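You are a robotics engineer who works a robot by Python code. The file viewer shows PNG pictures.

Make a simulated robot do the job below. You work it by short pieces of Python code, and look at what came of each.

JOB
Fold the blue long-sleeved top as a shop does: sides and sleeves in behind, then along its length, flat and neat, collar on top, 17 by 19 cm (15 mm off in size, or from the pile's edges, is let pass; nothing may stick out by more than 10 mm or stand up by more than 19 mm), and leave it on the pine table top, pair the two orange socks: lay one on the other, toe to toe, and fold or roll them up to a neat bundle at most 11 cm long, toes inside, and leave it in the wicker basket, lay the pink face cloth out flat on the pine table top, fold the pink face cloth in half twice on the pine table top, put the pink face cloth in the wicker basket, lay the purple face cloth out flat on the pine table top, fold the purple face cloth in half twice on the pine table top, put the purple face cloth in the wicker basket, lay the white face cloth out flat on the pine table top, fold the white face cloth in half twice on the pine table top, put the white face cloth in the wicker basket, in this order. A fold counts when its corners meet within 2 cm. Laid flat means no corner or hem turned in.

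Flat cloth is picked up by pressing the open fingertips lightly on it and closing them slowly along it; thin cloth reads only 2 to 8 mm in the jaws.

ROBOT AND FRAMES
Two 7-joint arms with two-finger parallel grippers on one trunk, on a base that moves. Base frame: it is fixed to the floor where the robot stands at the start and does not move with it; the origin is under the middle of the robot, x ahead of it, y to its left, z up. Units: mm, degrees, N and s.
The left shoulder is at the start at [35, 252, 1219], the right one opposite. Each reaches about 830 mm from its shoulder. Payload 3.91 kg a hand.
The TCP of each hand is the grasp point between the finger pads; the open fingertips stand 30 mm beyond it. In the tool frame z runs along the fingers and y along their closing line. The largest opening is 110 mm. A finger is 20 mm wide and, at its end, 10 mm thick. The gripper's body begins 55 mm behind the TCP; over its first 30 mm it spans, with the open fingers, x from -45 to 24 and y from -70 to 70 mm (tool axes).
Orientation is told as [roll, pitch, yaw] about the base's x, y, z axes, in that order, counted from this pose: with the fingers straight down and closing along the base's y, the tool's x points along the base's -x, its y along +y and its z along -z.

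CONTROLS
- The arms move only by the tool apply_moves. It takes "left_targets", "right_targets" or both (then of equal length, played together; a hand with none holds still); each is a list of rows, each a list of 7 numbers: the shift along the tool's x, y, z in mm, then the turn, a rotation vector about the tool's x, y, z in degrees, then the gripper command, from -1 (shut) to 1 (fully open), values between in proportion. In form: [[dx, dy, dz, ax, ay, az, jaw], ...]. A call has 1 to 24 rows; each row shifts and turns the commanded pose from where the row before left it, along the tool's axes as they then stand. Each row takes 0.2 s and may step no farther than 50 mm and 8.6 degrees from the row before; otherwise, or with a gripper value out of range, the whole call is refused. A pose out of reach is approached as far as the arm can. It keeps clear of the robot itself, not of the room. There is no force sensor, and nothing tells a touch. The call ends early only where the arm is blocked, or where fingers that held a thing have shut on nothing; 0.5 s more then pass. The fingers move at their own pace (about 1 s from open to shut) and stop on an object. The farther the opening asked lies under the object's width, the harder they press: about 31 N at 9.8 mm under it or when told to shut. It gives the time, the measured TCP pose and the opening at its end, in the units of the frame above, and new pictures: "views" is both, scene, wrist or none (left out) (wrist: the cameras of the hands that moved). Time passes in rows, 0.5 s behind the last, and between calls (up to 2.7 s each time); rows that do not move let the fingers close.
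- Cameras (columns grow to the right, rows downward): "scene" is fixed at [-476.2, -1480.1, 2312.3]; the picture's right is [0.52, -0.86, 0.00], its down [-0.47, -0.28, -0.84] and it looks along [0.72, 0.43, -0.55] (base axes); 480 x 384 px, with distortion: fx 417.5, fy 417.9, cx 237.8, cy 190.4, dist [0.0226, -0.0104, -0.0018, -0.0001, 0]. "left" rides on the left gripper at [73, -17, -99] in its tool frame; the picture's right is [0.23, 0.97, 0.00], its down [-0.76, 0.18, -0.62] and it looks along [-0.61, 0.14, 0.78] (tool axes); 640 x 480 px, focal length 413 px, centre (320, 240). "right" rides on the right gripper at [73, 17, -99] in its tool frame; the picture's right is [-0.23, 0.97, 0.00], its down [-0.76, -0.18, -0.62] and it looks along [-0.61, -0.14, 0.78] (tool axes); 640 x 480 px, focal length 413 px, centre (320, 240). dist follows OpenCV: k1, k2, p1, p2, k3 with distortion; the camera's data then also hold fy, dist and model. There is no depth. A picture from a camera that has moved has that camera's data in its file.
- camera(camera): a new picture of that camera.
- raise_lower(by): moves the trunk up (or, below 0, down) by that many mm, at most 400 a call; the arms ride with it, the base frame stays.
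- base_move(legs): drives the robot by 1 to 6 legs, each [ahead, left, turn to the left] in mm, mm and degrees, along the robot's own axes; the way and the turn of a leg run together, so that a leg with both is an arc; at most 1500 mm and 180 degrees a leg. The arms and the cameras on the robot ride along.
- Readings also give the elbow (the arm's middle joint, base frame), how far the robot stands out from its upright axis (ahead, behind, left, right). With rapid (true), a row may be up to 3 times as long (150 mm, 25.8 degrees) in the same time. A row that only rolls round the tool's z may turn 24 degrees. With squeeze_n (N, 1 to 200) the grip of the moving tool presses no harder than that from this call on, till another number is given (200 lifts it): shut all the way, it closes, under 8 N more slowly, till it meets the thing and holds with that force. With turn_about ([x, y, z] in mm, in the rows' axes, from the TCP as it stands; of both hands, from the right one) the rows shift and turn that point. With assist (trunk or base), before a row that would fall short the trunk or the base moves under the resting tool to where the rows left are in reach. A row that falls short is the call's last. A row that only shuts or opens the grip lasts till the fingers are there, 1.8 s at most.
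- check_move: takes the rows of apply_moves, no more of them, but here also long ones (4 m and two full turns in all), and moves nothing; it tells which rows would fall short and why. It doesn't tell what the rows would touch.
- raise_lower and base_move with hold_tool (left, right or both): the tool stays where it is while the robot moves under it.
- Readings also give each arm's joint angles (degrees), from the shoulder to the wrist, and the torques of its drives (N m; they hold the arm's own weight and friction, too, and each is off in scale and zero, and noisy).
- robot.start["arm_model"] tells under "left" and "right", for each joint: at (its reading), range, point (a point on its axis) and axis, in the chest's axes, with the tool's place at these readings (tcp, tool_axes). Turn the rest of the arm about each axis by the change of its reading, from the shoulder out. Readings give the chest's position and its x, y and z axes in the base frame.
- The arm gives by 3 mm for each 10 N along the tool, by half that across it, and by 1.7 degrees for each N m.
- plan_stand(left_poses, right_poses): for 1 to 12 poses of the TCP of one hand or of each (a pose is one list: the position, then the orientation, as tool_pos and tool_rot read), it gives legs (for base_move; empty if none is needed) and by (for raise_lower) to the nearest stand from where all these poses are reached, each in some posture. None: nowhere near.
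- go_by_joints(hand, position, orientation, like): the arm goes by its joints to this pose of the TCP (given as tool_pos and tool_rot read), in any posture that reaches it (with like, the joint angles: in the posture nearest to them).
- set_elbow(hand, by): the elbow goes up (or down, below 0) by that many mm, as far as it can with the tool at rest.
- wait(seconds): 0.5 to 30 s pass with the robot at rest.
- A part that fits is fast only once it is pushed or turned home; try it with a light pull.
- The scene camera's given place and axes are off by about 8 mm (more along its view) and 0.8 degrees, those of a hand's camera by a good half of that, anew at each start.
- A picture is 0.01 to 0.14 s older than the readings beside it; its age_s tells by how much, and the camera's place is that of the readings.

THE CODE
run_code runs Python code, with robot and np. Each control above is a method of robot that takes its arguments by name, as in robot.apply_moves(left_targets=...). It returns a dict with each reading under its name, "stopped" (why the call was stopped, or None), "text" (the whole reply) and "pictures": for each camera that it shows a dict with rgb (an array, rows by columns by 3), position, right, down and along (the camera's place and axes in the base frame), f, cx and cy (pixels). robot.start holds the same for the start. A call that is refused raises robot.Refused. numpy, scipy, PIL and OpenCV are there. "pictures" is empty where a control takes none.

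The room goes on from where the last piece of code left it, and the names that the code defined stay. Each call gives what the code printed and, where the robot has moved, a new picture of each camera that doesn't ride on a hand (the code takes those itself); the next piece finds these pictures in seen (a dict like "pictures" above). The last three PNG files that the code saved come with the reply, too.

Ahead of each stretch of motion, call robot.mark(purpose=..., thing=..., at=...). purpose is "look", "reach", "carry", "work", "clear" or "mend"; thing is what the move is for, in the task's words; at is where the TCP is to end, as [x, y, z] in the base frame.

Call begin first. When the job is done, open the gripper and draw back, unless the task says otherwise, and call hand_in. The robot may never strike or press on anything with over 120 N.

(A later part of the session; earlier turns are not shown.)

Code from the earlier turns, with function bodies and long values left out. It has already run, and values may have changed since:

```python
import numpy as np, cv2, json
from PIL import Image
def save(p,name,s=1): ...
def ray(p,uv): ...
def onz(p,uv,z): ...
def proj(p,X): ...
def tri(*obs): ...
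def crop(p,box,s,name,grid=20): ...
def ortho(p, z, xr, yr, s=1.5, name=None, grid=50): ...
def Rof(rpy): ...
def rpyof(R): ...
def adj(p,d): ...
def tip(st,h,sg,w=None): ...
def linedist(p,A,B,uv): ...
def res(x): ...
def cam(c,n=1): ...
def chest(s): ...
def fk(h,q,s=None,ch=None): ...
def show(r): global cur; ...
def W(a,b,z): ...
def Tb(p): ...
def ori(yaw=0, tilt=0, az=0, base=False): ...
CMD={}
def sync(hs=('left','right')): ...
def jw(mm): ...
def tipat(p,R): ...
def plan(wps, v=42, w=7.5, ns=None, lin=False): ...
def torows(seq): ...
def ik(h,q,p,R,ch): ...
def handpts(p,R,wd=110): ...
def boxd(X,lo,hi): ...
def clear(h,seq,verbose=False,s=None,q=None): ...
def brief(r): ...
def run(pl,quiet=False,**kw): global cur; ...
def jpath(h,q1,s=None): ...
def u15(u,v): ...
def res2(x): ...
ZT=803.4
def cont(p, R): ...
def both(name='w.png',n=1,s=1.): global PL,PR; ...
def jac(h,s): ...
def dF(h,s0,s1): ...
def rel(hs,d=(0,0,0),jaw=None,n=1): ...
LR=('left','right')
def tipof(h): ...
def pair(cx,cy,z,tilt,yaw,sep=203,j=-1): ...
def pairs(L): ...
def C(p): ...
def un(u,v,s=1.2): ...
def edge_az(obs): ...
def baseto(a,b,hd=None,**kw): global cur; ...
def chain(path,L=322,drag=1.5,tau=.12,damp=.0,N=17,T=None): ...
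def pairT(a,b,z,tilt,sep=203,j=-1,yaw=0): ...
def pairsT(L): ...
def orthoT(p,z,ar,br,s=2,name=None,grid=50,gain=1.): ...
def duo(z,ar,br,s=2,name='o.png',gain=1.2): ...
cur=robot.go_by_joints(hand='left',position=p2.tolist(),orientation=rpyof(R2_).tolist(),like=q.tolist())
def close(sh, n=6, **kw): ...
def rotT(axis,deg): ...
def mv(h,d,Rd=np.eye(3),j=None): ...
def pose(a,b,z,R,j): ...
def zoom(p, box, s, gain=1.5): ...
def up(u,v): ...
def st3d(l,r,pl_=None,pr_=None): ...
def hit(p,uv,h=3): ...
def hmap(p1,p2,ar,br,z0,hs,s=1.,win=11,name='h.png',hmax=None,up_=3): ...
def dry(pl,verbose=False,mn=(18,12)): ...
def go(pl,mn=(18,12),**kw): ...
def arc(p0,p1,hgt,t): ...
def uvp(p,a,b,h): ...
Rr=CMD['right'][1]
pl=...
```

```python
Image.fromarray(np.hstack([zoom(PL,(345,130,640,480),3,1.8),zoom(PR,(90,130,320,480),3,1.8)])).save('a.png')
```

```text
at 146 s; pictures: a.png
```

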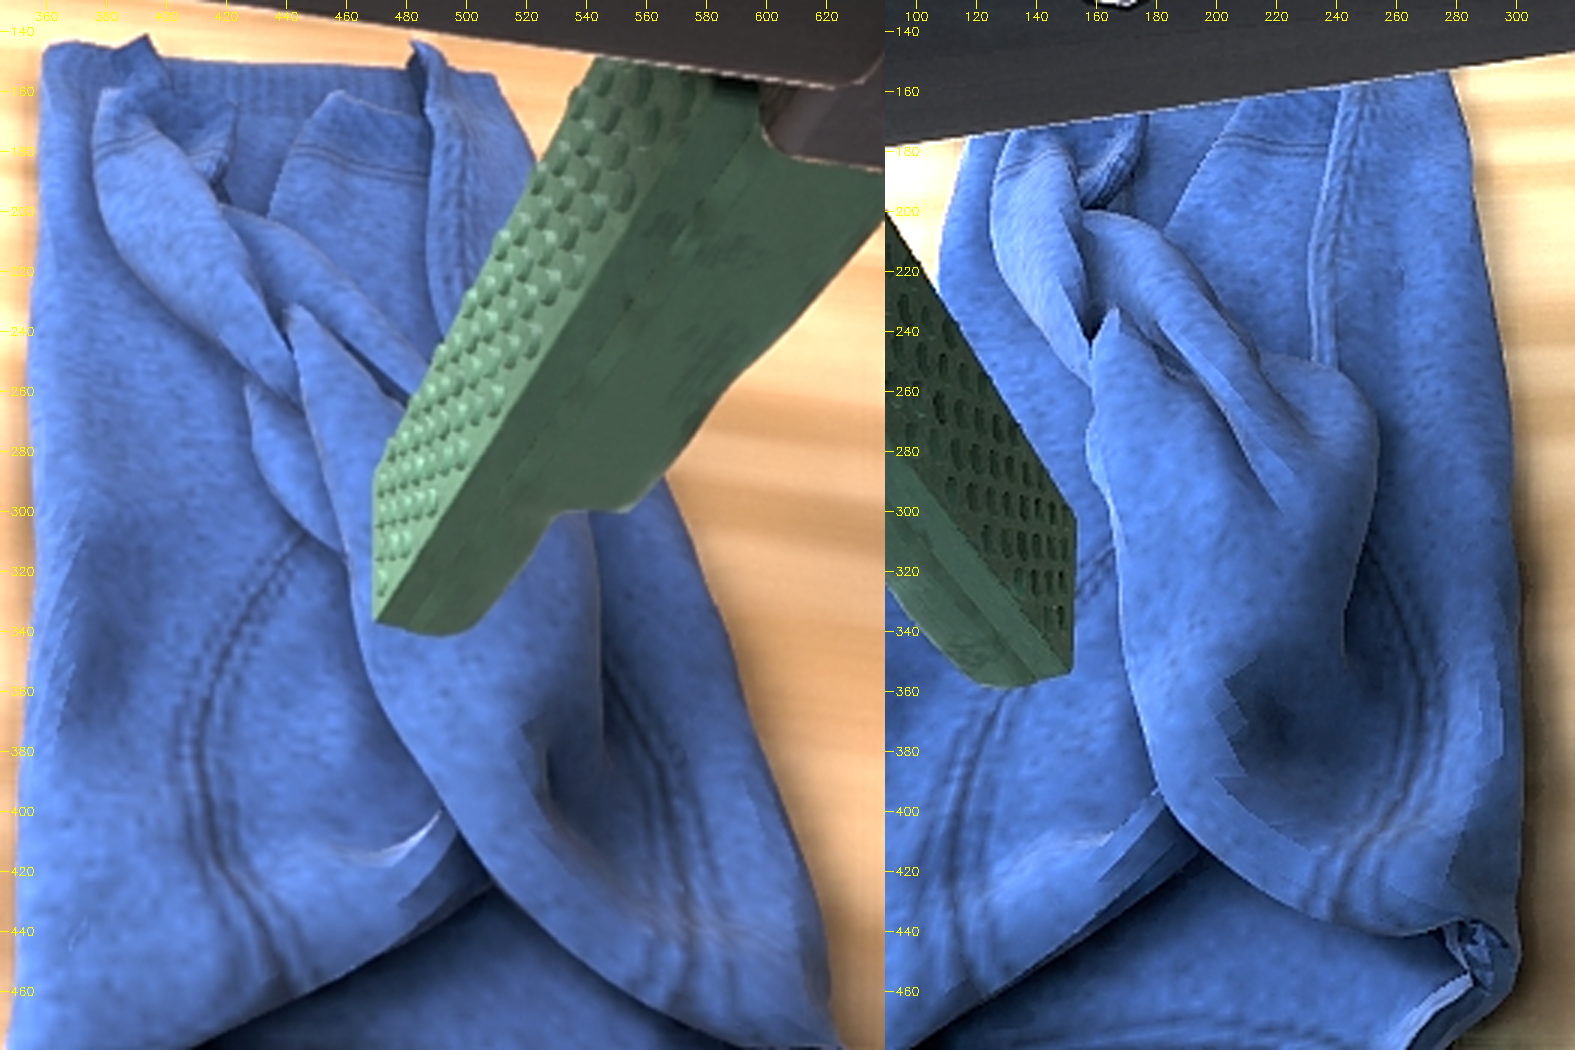

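```python
print('kink',st3d((442.5,232),(165,233)),'next',st3d((442,258),(157,275)))
print('forearm',st3d((420,198),(158,200)),'cuffL',st3d((380,160),(132,170)))
for h in(30,38):print(h,hit(PL,[(442,236),(443,258),(452,280),(460,315)],h).tolist(),hit(PR,[(160,243),(157,275),(165,298),(168,330)],h).tolist())
print('left sleeve underarm',hit(PL,[(427,260),(428,280),(440,300)],22).tolist())
```

```text
kink (array([199.3, 606.4,  38.5]), 0.2) next (array([165.4, 608.2,  36.6]), 5.5)
forearm (array([246.7, 622.3,  31.9]), 0.9) cuffL (array([304.5, 660.5,  25. ]), 0.3)
30 [[203.0, 604.6], [178.9, 605.0], [158.0, 599.3], [127.6, 595.8]] [[196.9, 612.5], [163.7, 608.9], [141.7, 599.2], [114.8, 592.7]]
38 [[195.0, 606.9], [171.6, 607.3], [151.4, 601.8], [122.0, 598.4]] [[189.4, 608.8], [157.2, 605.3], [135.9, 596.0], [109.9, 589.6]]
left sleeve underarm [[181.7, 615.6], [161.3, 615.4], [144.0, 607.0]]
at 146 s; pictures: none, as the robot has not moved
```

```python
Rg=ori(0,20,0);g=W(174,600,ZT+23)
pl=plan({'left':[pose(125,635,910,ori(-2,12,-4),jw(60)),(cont(g+[0,0,24],Rg),Rg,jw(30)),(cont(g,Rg),Rg,jw(30))],
         'right':[pose(60,450,955,ori(20,4,10),1),pose(70,420,950,ori(30,4,10),1),pose(70,420,950,ori(32,4,10),1)]},v=[36,26,12])
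robot.mark(purpose='mend',thing='blue long-sleeved top',at=cont(g,Rg).round().tolist())
go(pl);both(s=1.2)
```

```text
left min clear shelf/upper/table/wall [162. 405.  98. 406.] ikerr 0.2 q_end [ 86.  10. -94.  83.  50. -76.  80.] elb [ 308.   92. 1099.]
right min clear shelf/upper/table/wall [182. 400. 228. 463.] ikerr 0.3 q_end [ 84.  45. -73. 120.  73. -97.  39.] elb [ 344. -657. 1130.]
rows 9 room 98 arm-arm 49.0 36.0 at 4 | every row is in reach | OK
t 148.4 stopped None
  left tip(T) [182.4 599.  829.4] dev [-0.6 -1.  -0.3] 0.1 w 30.0 elb(T) [   4.  883. 1100.] q [86, 10, -95, 82, 51, -75, 80] tq [20.5, -1.8, 7.5, 3.4, -0.4, 0.0, 0.1]
  right tip(T) [ 70.5 419.6 948.9] dev [ 0.5 -0.5 -1.1] 0.1 w 110.1 elb(T) [ -70.  137. 1131.] q [84, 45, -73, 120, 73, -96, 39] tq [16.5, 2.9, 7.9, 2.3, -0.0, 0.0, 0.0]
at 149 s; pictures: scene, w.png
```

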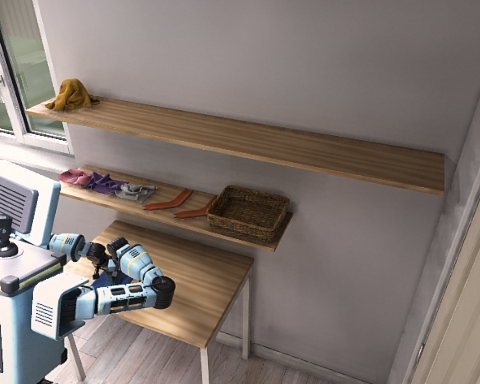

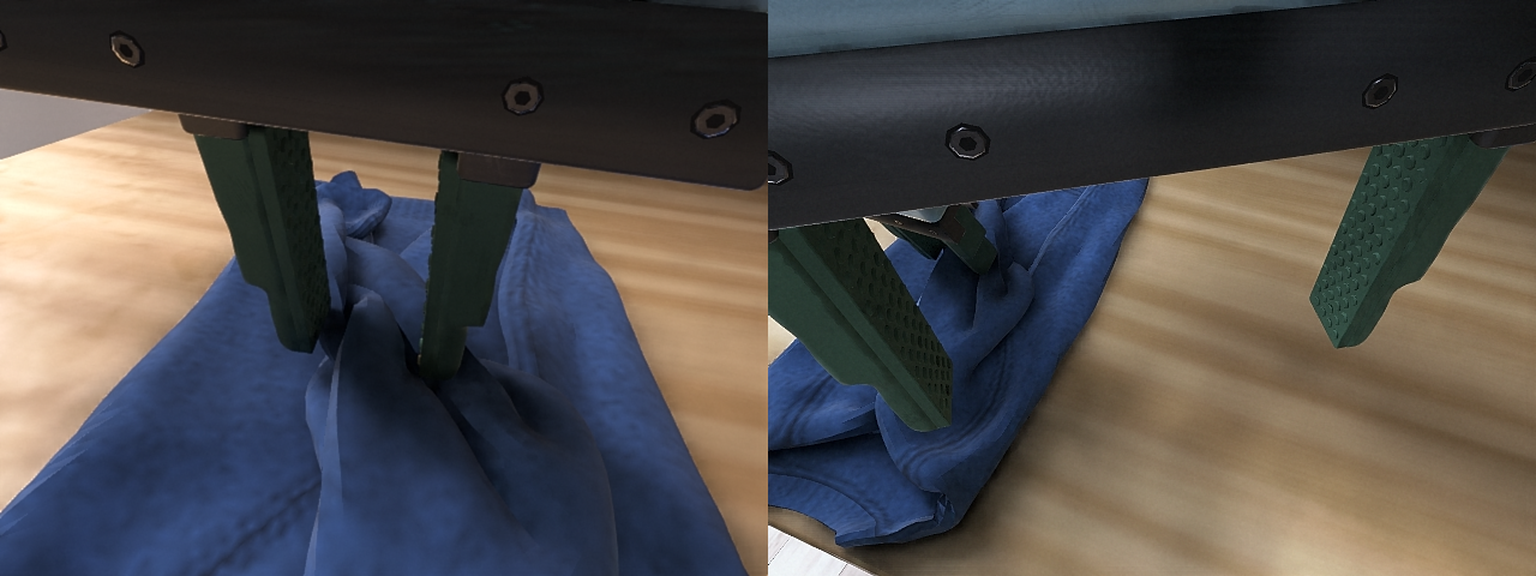

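```python
close({'left':(0,0,-1)},n=4,quiet=True);print(cur['left_gripper_width']);assert cur['left_gripper_width']>.8
pl=plan({'left':[pose(178,606,858,ori(6,20,0),-1),pose(168,642,858,ori(18,20,0),-1),pose(164,657,832,ori(22,20,0),-1)]},v=16)
go(pl);both(s=1.2,n=2)
```

```text
2.7
left min clear shelf/upper/table/wall [170. 464.  92. 403.] ikerr 0.2 q_end [ 83.  20. -91.  94.  47. -79. 101.] elb [ 283.  149. 1088.]
rows 7 room 92 arm-arm 55.0 57.0 at 0 | every row is in reach | OK
t 161.6 stopped None
  left tip(T) [164.2 656.1 832. ] dev [ 0.1 -0.9 -0.1] 0.2 w 2.7 elb(T) [ -13.  944. 1086.] q [82, 20, -90, 94, 46, -79, 101] tq [18.5, -1.0, 7.4, 4.0, -0.4, 0.1, 0.2]
  right tip(T) [ 70.6 419.5 949.3] dev [ 0.6 -0.5 -0.7] 0.1 w 110.1 elb(T) [ -70.  137. 1131.] q [84, 45, -73, 120, 73, -96, 39] tq [16.5, 2.0, 7.6, 1.7, -0.1, 0.1, -0.0]
at 162 s; pictures: scene, w.png
```

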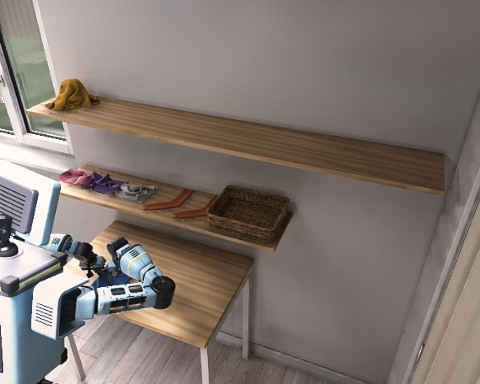

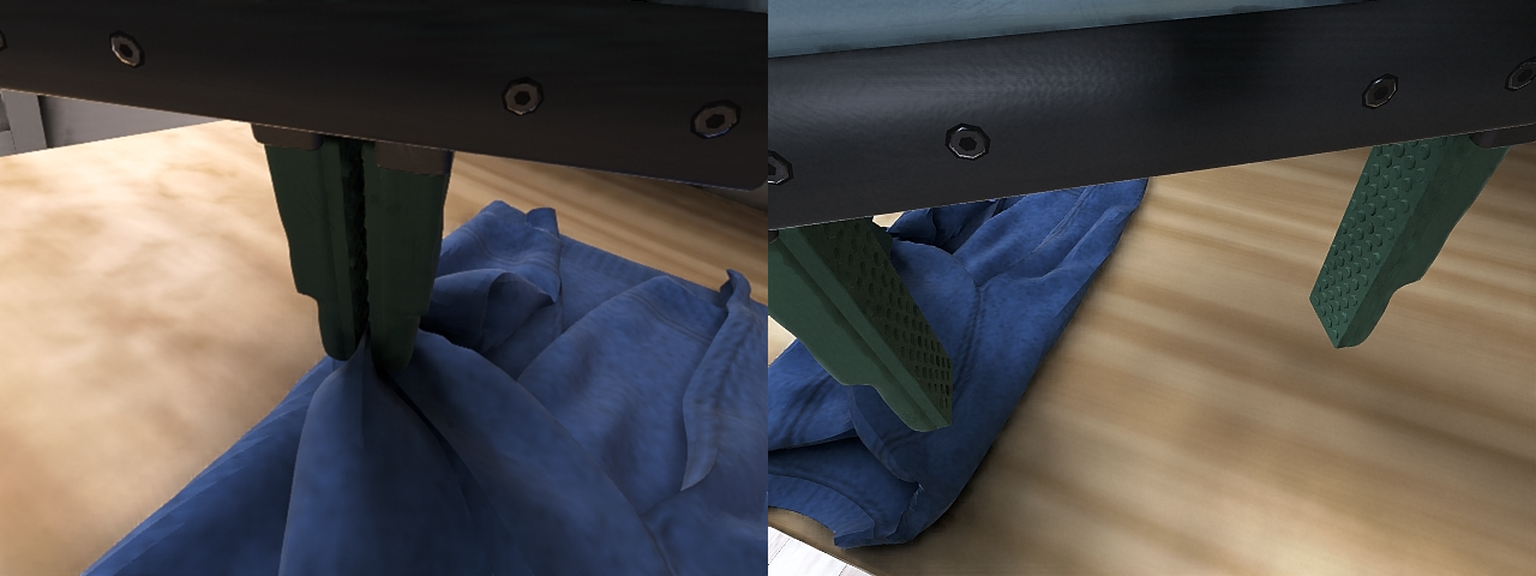

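```python
Rl=CMD['left'][1]
pl=plan({'left':[pose(164,657,832,Rl,jw(22)),pose(160,660,870,Rl,jw(36)),pose(100,680,925,ori(8,10,-5),jw(80)),pose(40,692,955,ori(-4,4,-10),1)],
         'right':[mv('right',(0,0,0)),mv('right',(0,0,0)),pose(55,455,953,ori(20,4,10),1),pose(40,492,955,ori(6,4,10),1)]},ns=[2,2,3,3])
robot.mark(purpose='clear',thing='blue long-sleeved top',at=pl['left'][-1][0].round().tolist())
go(pl);both(s=1.2,n=6);duo(ZT+14,(-20,400),(440,740),2.5)
H,Q=hmap(PL,PR,(0,370),(470,710),ZT,np.arange(-2,56,1.),up_=3,win=9)
```

```text
left min clear shelf/upper/table/wall [170. 412.  92. 403.] ikerr 0.3 q_end [ 93.  30. -83. 120.  75. -95.  84.] elb [ 275.  204. 1151.]
right min clear shelf/upper/table/wall [182. 400. 228. 463.] ikerr 0.2 q_end [  84.   34.  -74.  122.   72. -101.   77.] elb [ 370. -598. 1115.]
rows 10 room 92 arm-arm 105.0 55.0 at 10 | every row is in reach | OK
t 164.6 stopped None
  left tip(T) [ 39.5 691.9 954.7] dev [-0.7 -0.1 -0.3] 0.4 w 110.1 elb(T) [ -12. 1000. 1152.] q [93, 30, -84, 120, 75, -94, 85] tq [17.5, -1.0, 7.5, 2.1, 0.0, -0.1, 0.1]
  right tip(T) [ 40.6 491.6 954.9] dev [ 0.6 -0.3 -0.1] 0.4 w 110.1 elb(T) [ -34.  193. 1113.] q [84, 34, -73, 122, 72, -102, 78] tq [16.9, 2.1, 7.6, 2.6, -0.0, 0.1, -0.1]
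at 165 s; pictures: scene, w.png, o.png, h.png
```

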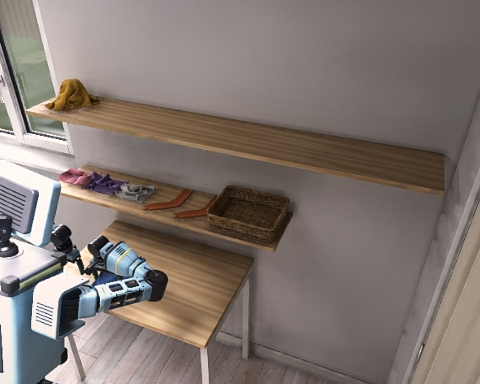

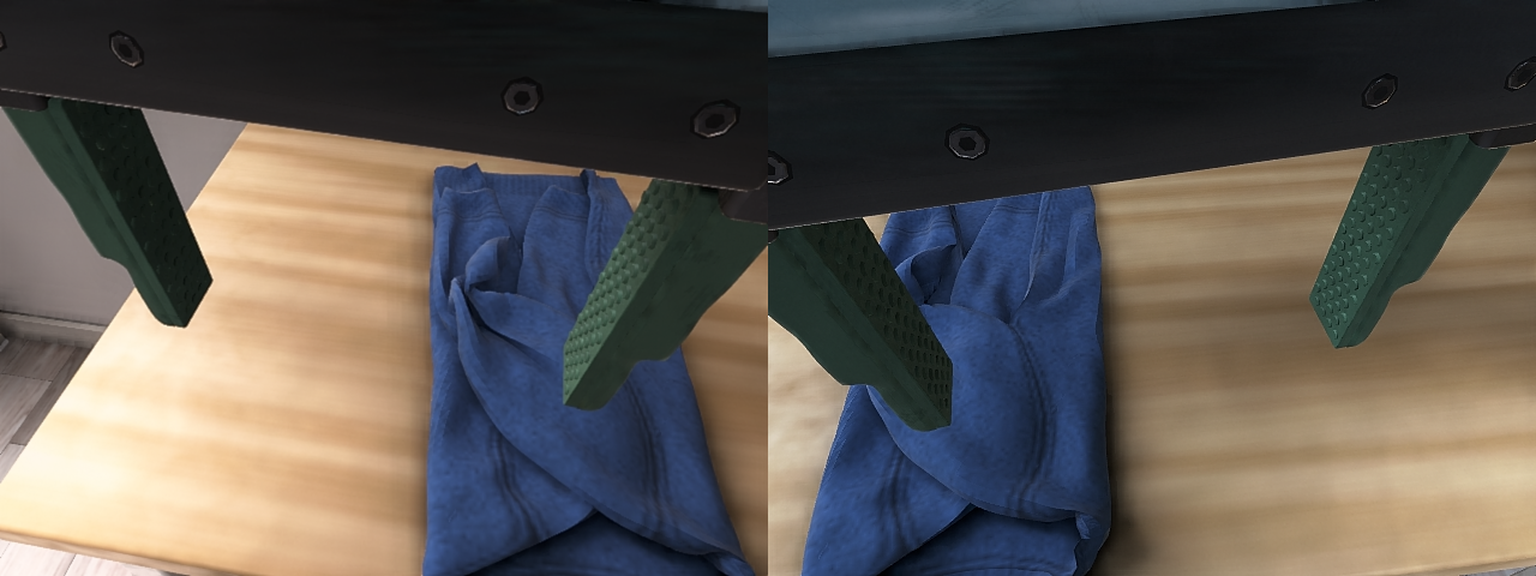

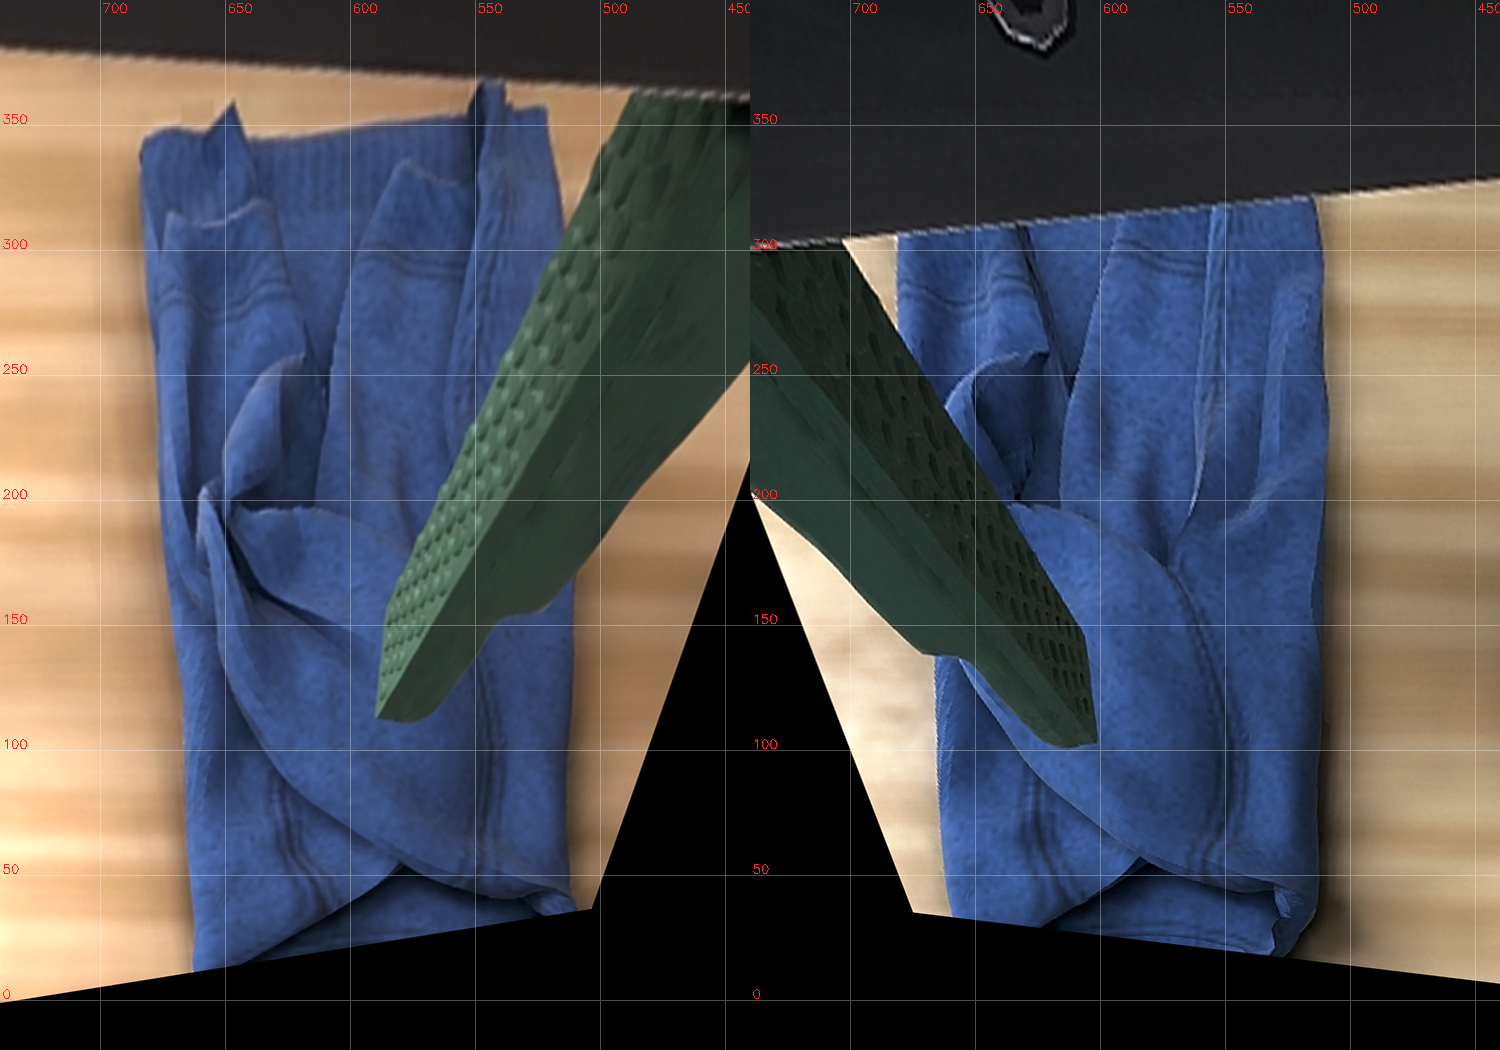

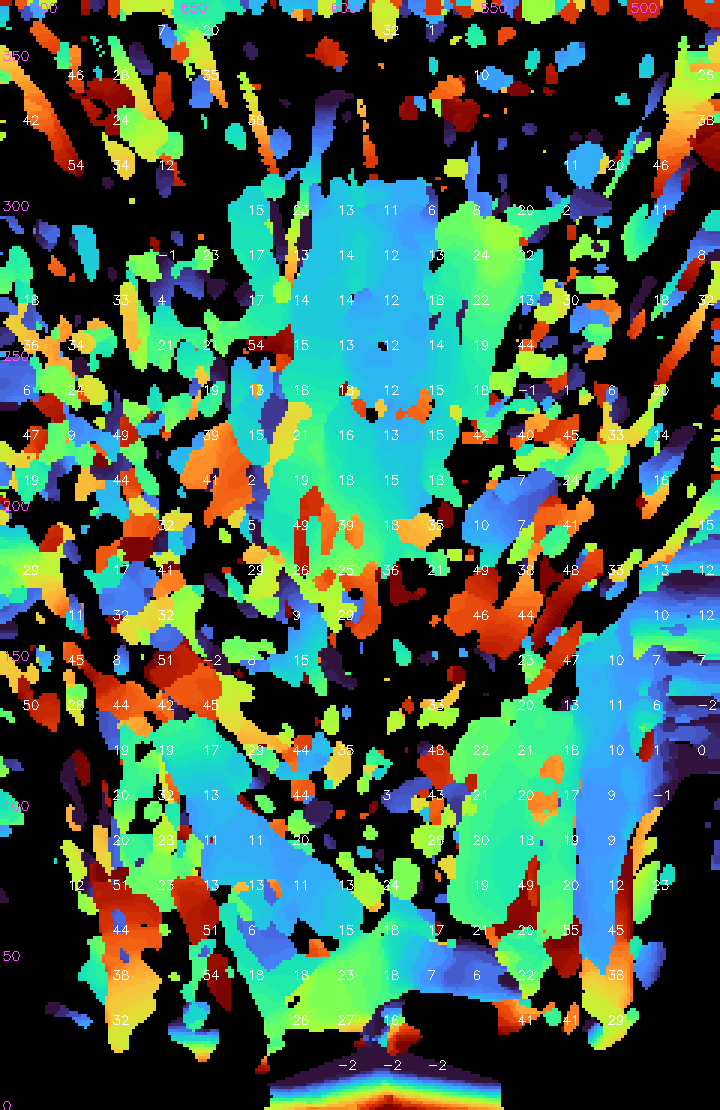

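```python
print(st3d((441,470),(117,463)), hit(PL,[(425,476),(445,468),(470,450),(495,428)],20).tolist(), hit(PR,[(110,468),(130,452),(170,422)],20).tolist())
Rg=ori(-61,18,-61);g=W(33,632,ZT+8)
pl=plan({'left':[pose(38,655,890,ori(-40,12,-45),jw(60)),(cont(g+[0,0,26],Rg),Rg,jw(28)),(cont(g,Rg),Rg,jw(28))],
         'right':[pose(40,470,950,ori(25,6,25),1),pose(45,450,935,ori(42,8,40),1),pose(45,445,930,ori(50,8,50),1)]},v=[36,26,12],w=8)
robot.mark(purpose='mend',thing='blue long-sleeved top',at=cont(g,Rg).round().tolist())
go(pl);both(s=1.2)
```

```text
(array([ 31.3, 611.9,   9.1]), 5.8) [[17.8, 623.9], [23.5, 612.9], [35.2, 598.3], [49.8, 582.6]] [[31.9, 611.1], [39.0, 601.6], [53.1, 580.8]]
left min clear shelf/upper/table/wall [233. 412.  84. 495.] ikerr 0.3 q_end [ 82.  27. -99. 112.  53. -65.  31.] elb [ 262.  187. 1087.]
right min clear shelf/upper/table/wall [207. 412. 207. 482.] ikerr 0.2 q_end [ 81.  46. -75. 125.  70. -90.  25.] elb [ 336. -664. 1118.]
rows 10 room 84 arm-arm 55.0 47.0 at 3 | every row is in reach | OK
t 167.0 stopped None
  left tip(T) [ 37.5 623.1 814.4] dev [-0.1 -0.9  0. ] 0.3 w 27.9 elb(T) [ -27.  983. 1086.] q [82, 27, -99, 112, 52, -65, 31] tq [16.0, -0.9, 7.0, 4.1, -0.3, 0.3, 0.1]
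  right tip(T) [ 45.7 444.5 929.9] dev [ 0.6 -0.5 -0.1] 0.2 w 110.1 elb(T) [ -79.  132. 1120.] q [82, 47, -75, 126, 70, -89, 26] tq [16.0, 2.3, 7.6, 2.1, -0.0, 0.1, -0.0]
at 167 s; pictures: scene, w.png
```

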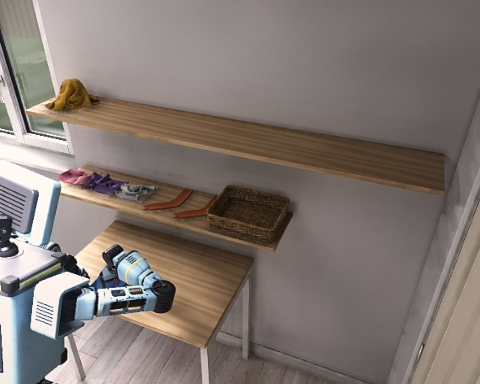

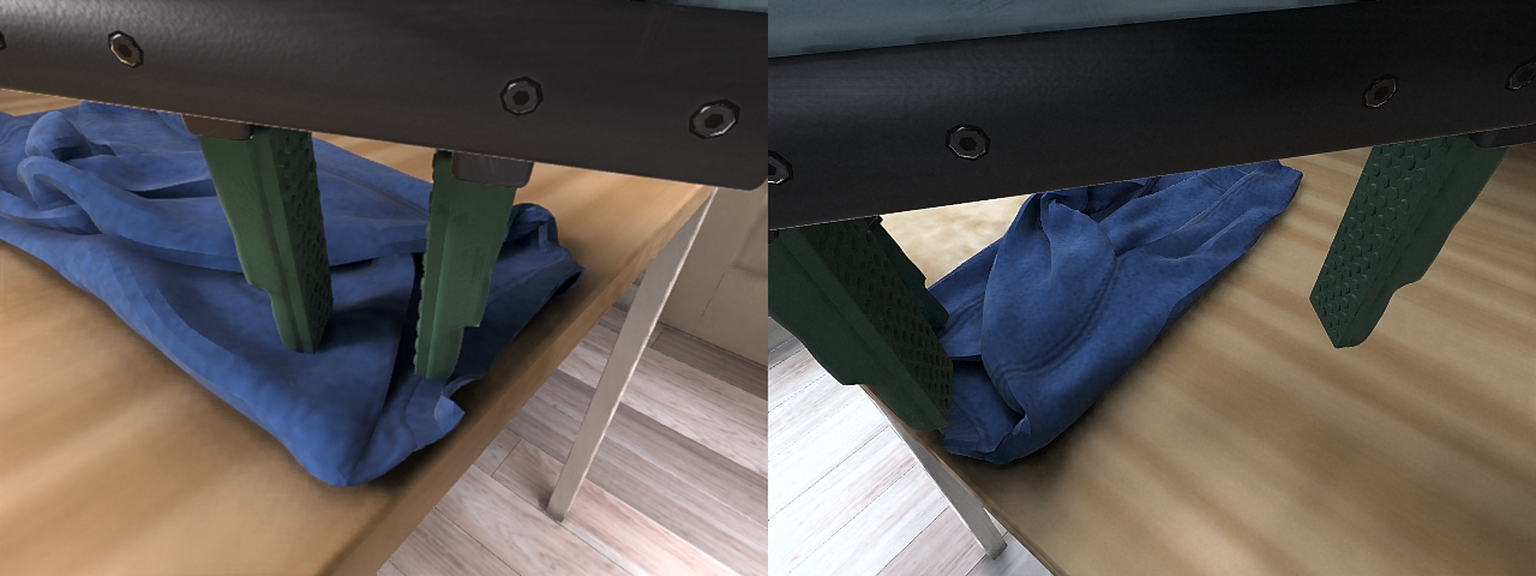

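```python
close({'left':(5,3,-1.5)},n=5,quiet=True);print(cur['left_gripper_width']);assert cur['left_gripper_width']>.8
pl=plan({'left':[mv('left',(0,6,12)),mv('left',(3,26,12),rotT((0,0,1),-6))]},v=10)
go(pl);both(s=1.2,n=2)
for h in(8,14):print(hit(PL,[(120,280),(200,340),(270,400)],h))
```

```text
2.1
left min clear shelf/upper/table/wall [256. 494.  83. 486.] ikerr 0.2 q_end [ 84.  33. -99. 114.  58. -62.  20.] elb [ 252.  213. 1103.]
rows 4 room 93 arm-arm 88.0 90.0 at 0 | every row is in reach | OK
t 170.1 stopped None
  left tip(T) [ 46.  652.1 824.3] dev [ 0.5 -0.8 -0.6] 0.3 w 2.1 elb(T) [ -32. 1012. 1106.] q [85, 32, -100, 114, 58, -62, 21] tq [16.9, 0.0, 6.9, 3.8, 0.0, 0.3, 0.0]
  right tip(T) [ 45.9 444.4 929.9] dev [ 0.8 -0.6 -0.1] 0.2 w 110.1 elb(T) [ -79.  132. 1121.] q [82, 47, -75, 125, 70, -89, 26] tq [15.7, 2.6, 7.3, 2.9, -0.1, 0.1, -0.0]
[[112.1 685.7]
 [ 64.5 687.4]
 [ 30.9 690.4]]
[[104.8 689.2]
 [ 59.9 690.8]
 [ 28.2 693.7]]
at 170 s; pictures: scene, w.png
```

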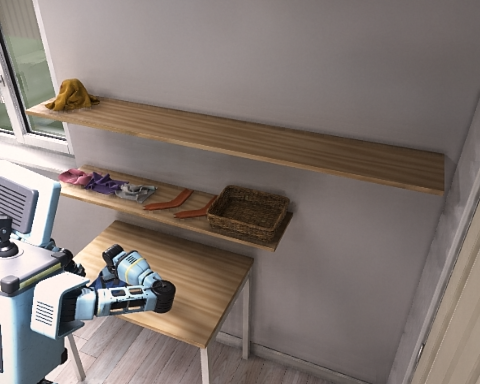

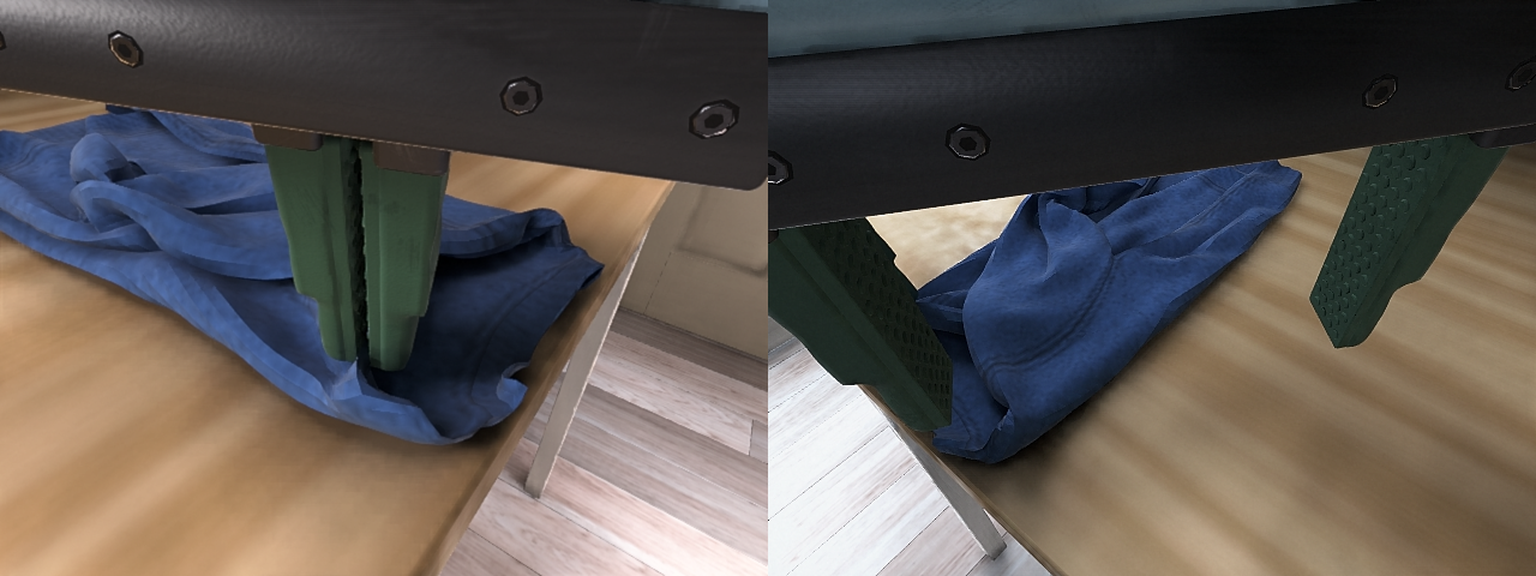

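```python
for h in(3,7):print(hit(PL,[(2,195),(70,222),(133,250),(208,321),(275,346),(358,369)],h).tolist(),hit(PR,[(200,384),(260,335),(330,265),(400,200)],h).tolist())
```

```text
[[226.5, 680.5], [175.4, 672.1], [132.6, 666.9], [73.3, 676.4], [46.1, 670.2], [17.7, 660.4]] [[24.5, 524.1], [72.7, 518.5], [152.7, 518.3], [256.4, 514.3]]
[[217.8, 682.9], [168.5, 674.9], [127.3, 669.8], [70.0, 679.0], [43.8, 672.9], [16.4, 663.6]] [[23.7, 521.8], [71.1, 516.2], [149.7, 516.1], [251.7, 512.2]]
at 170 s; pictures: none, as the robot has not moved
```

```python
Rl=CMD['left'][1]
RLh=ori(-90,18,-90);RRh=ori(90,18,90)
pl=plan({'left':[mv('left',(0,0,0),j=jw(20)),mv('left',(-3,3,32),j=jw(30)),pose(20,662,868,RLh,jw(34))],
         'right':[pose(40,460,920,ori(58,10,58),jw(90)),pose(30,490,895,ori(74,14,74),jw(60)),pose(22,522,868,RRh,jw(34))]},ns=[2,2,3])
robot.mark(purpose='reach',thing='blue long-sleeved top',at=W(18,660,832).round().tolist())
go(pl);both(s=1.2,n=4);duo(ZT+8,(-30,130),(480,710),3.3)
```

```text
left min clear shelf/upper/table/wall [239. 462.  95. 486.] ikerr 0.0 q_end [  92.   36. -100.  119.   72.  -62.   -4.] elb [ 254.  229. 1141.]
right min clear shelf/upper/table/wall [207. 434. 138. 482.] ikerr 0.3 q_end [ 76.  40. -82. 120.  68. -74. -13.] elb [ 339. -635. 1084.]
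rows 7 room 95 arm-arm 118.0 91.0 at 5 | every row is in reach | OK
t 172.1 stopped None
  left tip(T) [ 19.9 661.2 867.8] dev [-0.2 -0.7 -0.2] 0.3 w 34.2 elb(T) [ -29. 1027. 1141.] q [92, 36, -100, 119, 71, -62, -4] tq [16.2, -0.7, 7.4, 3.2, -0.0, 0.2, 0.1]
  right tip(T) [ 23.2 522.1 867.6] dev [ 1.1  0.1 -0.4] 0.2 w 33.6 elb(T) [ -71.  159. 1086.] q [76, 41, -82, 120, 68, -73, -13] tq [15.2, 3.1, 7.9, 3.8, -0.0, 0.3, 0.0]
at 172 s; pictures: scene, w.png, o.png
```

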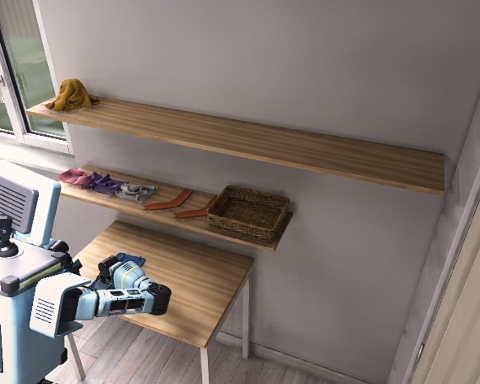

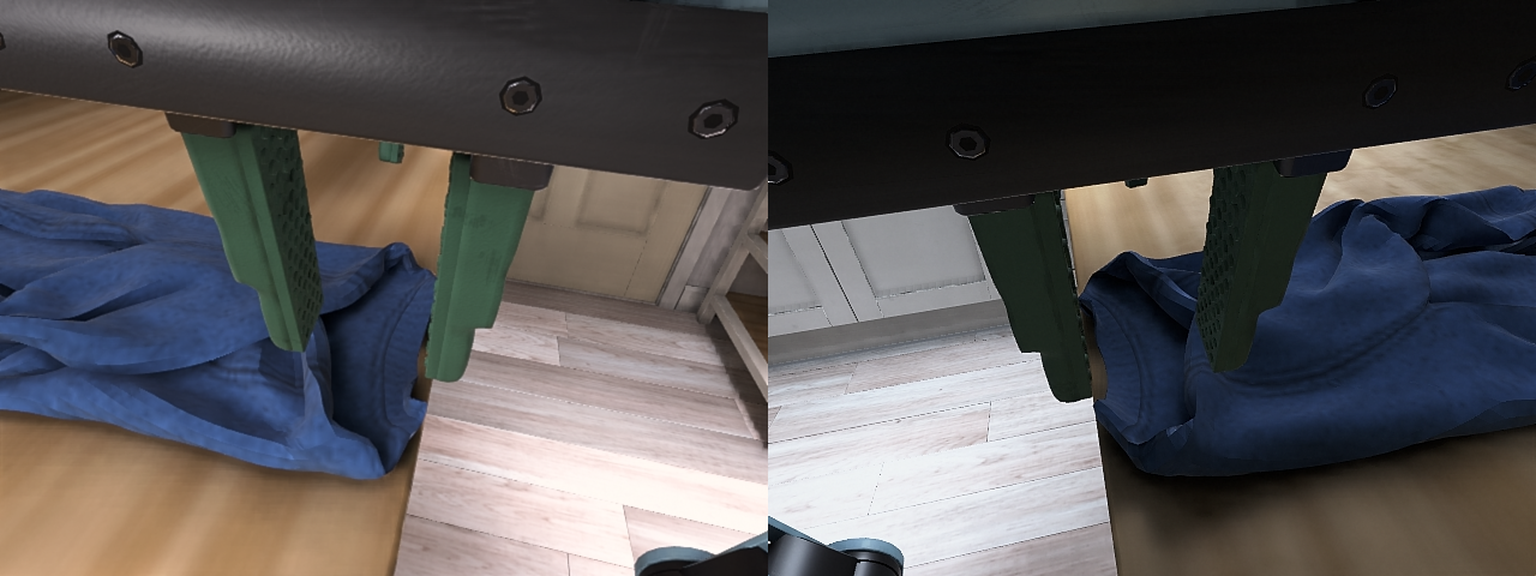

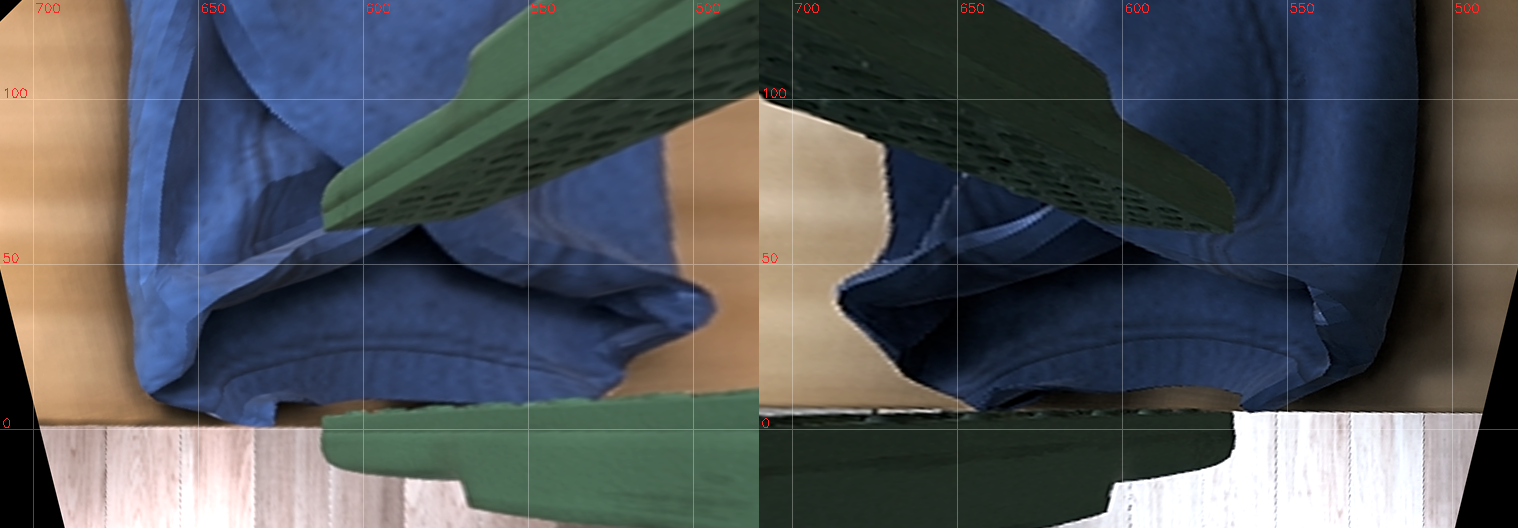

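```python
Rd=rotT((0,-1,0),2.5);RLg=Rd@RLh;RRg=Rd@RRh
gL=W(17,659,ZT+0.3);gR=W(19,529,ZT-0.5)
pl=plan({'left':[(cont(gL+[0,0,20],RLg),RLg,jw(34)),(cont(gL,RLg),RLg,jw(34))],'right':[(cont(gR+[0,0,20],RRg),RRg,jw(34)),(cont(gR,RRg),RRg,jw(34))]},v=[20,9])
go(pl);both(s=1.2)
```

```text
left min clear shelf/upper/table/wall [248. 462.  77. 512.] ikerr 0.3 q_end [  85.   32. -104.  114.   61.  -57.   -2.] elb [ 254.  212. 1106.]
right min clear shelf/upper/table/wall [246. 495.  76. 510.] ikerr 0.3 q_end [ 71.  37. -86. 115.  58. -68. -12.] elb [ 331. -619. 1055.]
rows 5 room 76 arm-arm 107.0 79.0 at 5 | every row is in reach | OK
t 173.6 stopped None
  left tip(T) [ 17.3 648.4 809.7] dev [ 0.2 -1.3  2.9] 0.5 w 34.2 elb(T) [ -32. 1011. 1105.] q [85, 32, -103, 114, 61, -58, -2] tq [13.9, 0.5, 4.4, 2.9, -0.1, -0.2, 0.2]
  right tip(T) [ 19.8 538.2 806.6] dev [ 0.9 -0.   0.7] 0.2 w 33.9 elb(T) [ -78.  176. 1054.] q [70, 37, -86, 115, 58, -68, -13] tq [13.5, 2.1, 5.7, 4.2, 0.1, 0.2, 0.0]
at 174 s; pictures: scene, w.png
```

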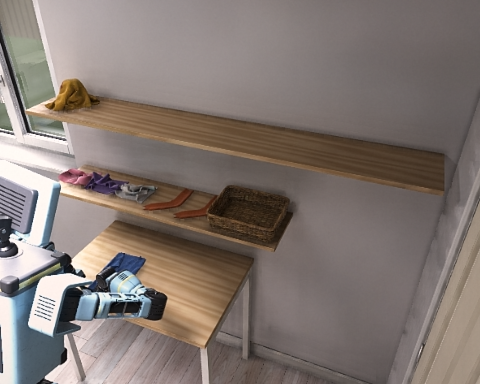

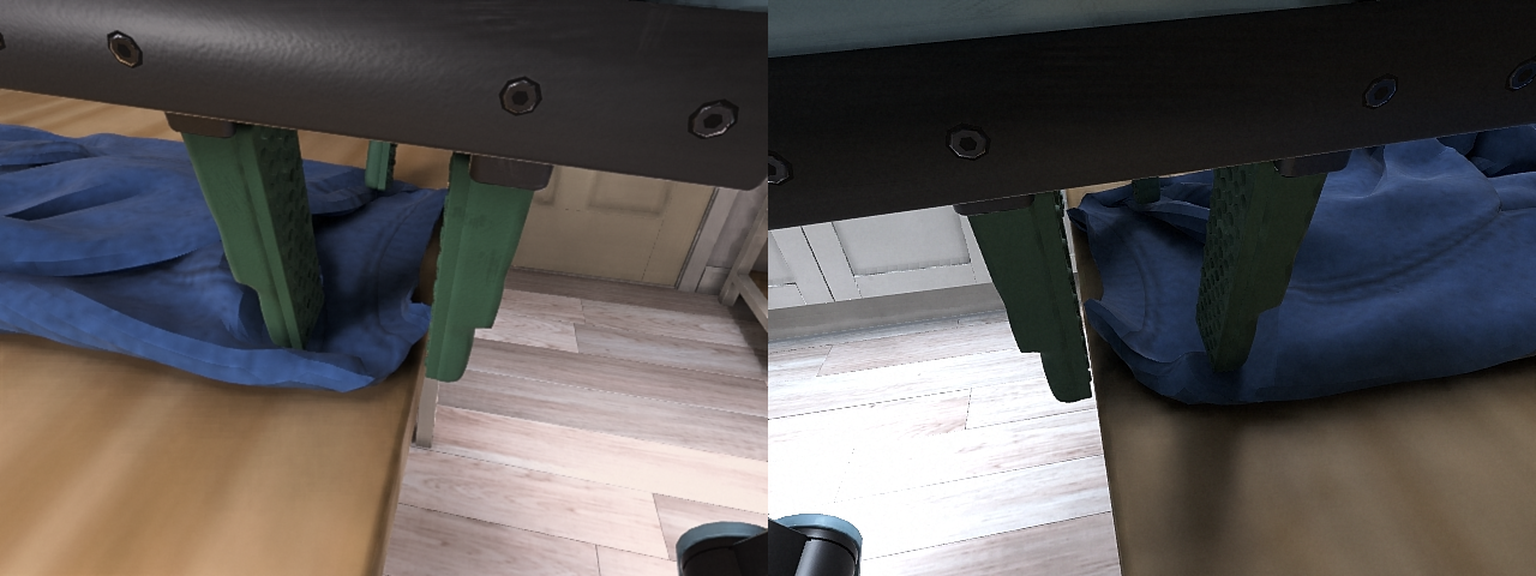

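```python
Rb=rotT((0,1,0),1.8)
pl=plan({'left':[mv('left',(2,0,.3),Rb,jw(30)),mv('left',(13,0,.3),Rb,-1),mv('left',(13,0,.3),Rb,-1)],'right':[mv('right',(2,0,-.3),Rb,jw(30)),mv('right',(12,0,-1.2),Rb,-1),mv('right',(12,0,-1.2),Rb,-1)]},ns=[1,6,1],lin=True)
run(pl);both(s=1.2)
```

```text
t 175.4 stopped None
  left tip(T) [ 28.  648.1 810. ] dev [-1.9 -1.7  3. ] 0.4 w 2.4 elb(T) [ -29. 1007. 1107.] q [86, 32, -102, 111, 66, -57, -6] tq [14.8, 1.3, 4.8, 1.2, -0.4, -0.1, 0.0]
  right tip(T) [ 31.1 538.2 806.8] dev [ 0.2 -0.   2.1] 0.1 w 5.4 elb(T) [ -72.  181. 1056.] q [71, 36, -85, 111, 62, -68, -16] tq [14.4, 2.8, 5.8, 2.0, -0.5, -0.1, 0.0]
at 175 s; pictures: scene, w.png
```

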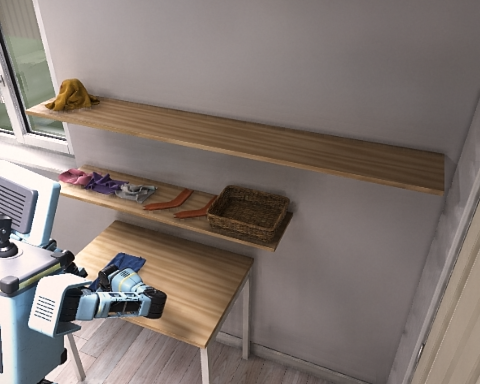

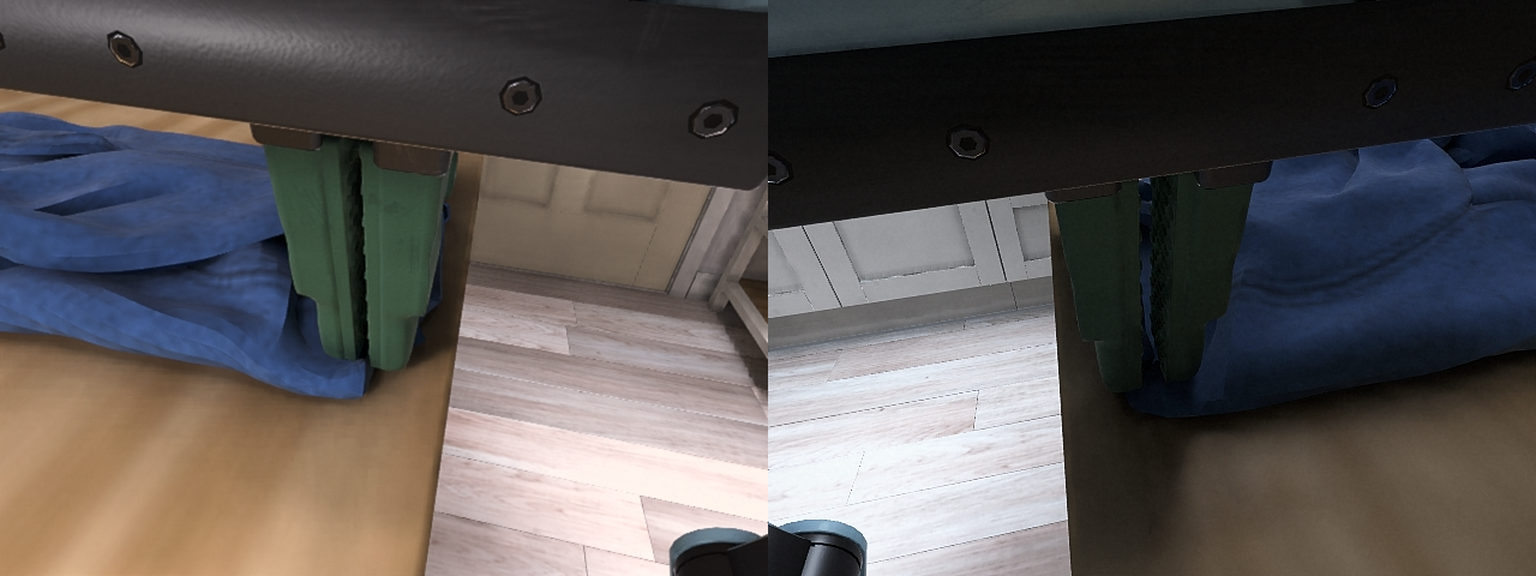

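```python
def foldpose(t,h):
    b0,b1={'left':(649.5,659),'right':(538,544)}[h]
    p=arc((30,b0,809),(390,b1,820),150,t);s=np.clip((t-.4)/.5,0,1)
    return pose(*p,rotT((0,-1,0),30*s)@(RLh if h=='left' else RRh),-1)
pl=plan({h:[foldpose(t,h) for t in(.08,.18,.3,.42,.52)] for h in LR},v=[18,26,30,30,26])
robot.mark(purpose='work',thing='blue long-sleeved top',at=W(390,659,850).round().tolist())
go(pl);both(s=1.2,n=2);S5=cam('scene',4);crop(S5,(60,215,200,320),8,'s.png',10)
```

```text
left min clear shelf/upper/table/wall [ 44. 340.  77. 320.] ikerr 0.0 q_end [101.  24. -90.  82.  90. -68. -34.] elb [ 299.  174. 1191.]
right min clear shelf/upper/table/wall [ 44. 340.  75. 320.] ikerr 0.0 q_end [ 91.  25. -74.  83.  80. -78. -37.] elb [ 394. -546. 1144.]
rows 11 room 44 arm-arm 79.0 78.0 at 2 | every row is in reach | OK
t 178.1 stopped None
  left tip(T) [221.1 653.3 964.4] dev [-0.3 -1.2 -0.2] 0.2 w 2.1 elb(T) [   9.  967. 1192.] q [102, 24, -91, 82, 90, -67, -34] tq [22.2, -0.2, 8.1, 1.6, -0.1, 0.4, 0.1]
  right tip(T) [222.5 540.5 964.6] dev [ 1.2 -0.6  0. ] 0.3 w 1.8 elb(T) [  -3.  239. 1143.] q [91, 25, -74, 83, 80, -78, -36] tq [21.8, 1.6, 8.4, 2.4, -0.1, 0.4, 0.0]
at 179 s; pictures: scene, w.png, s.png
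```

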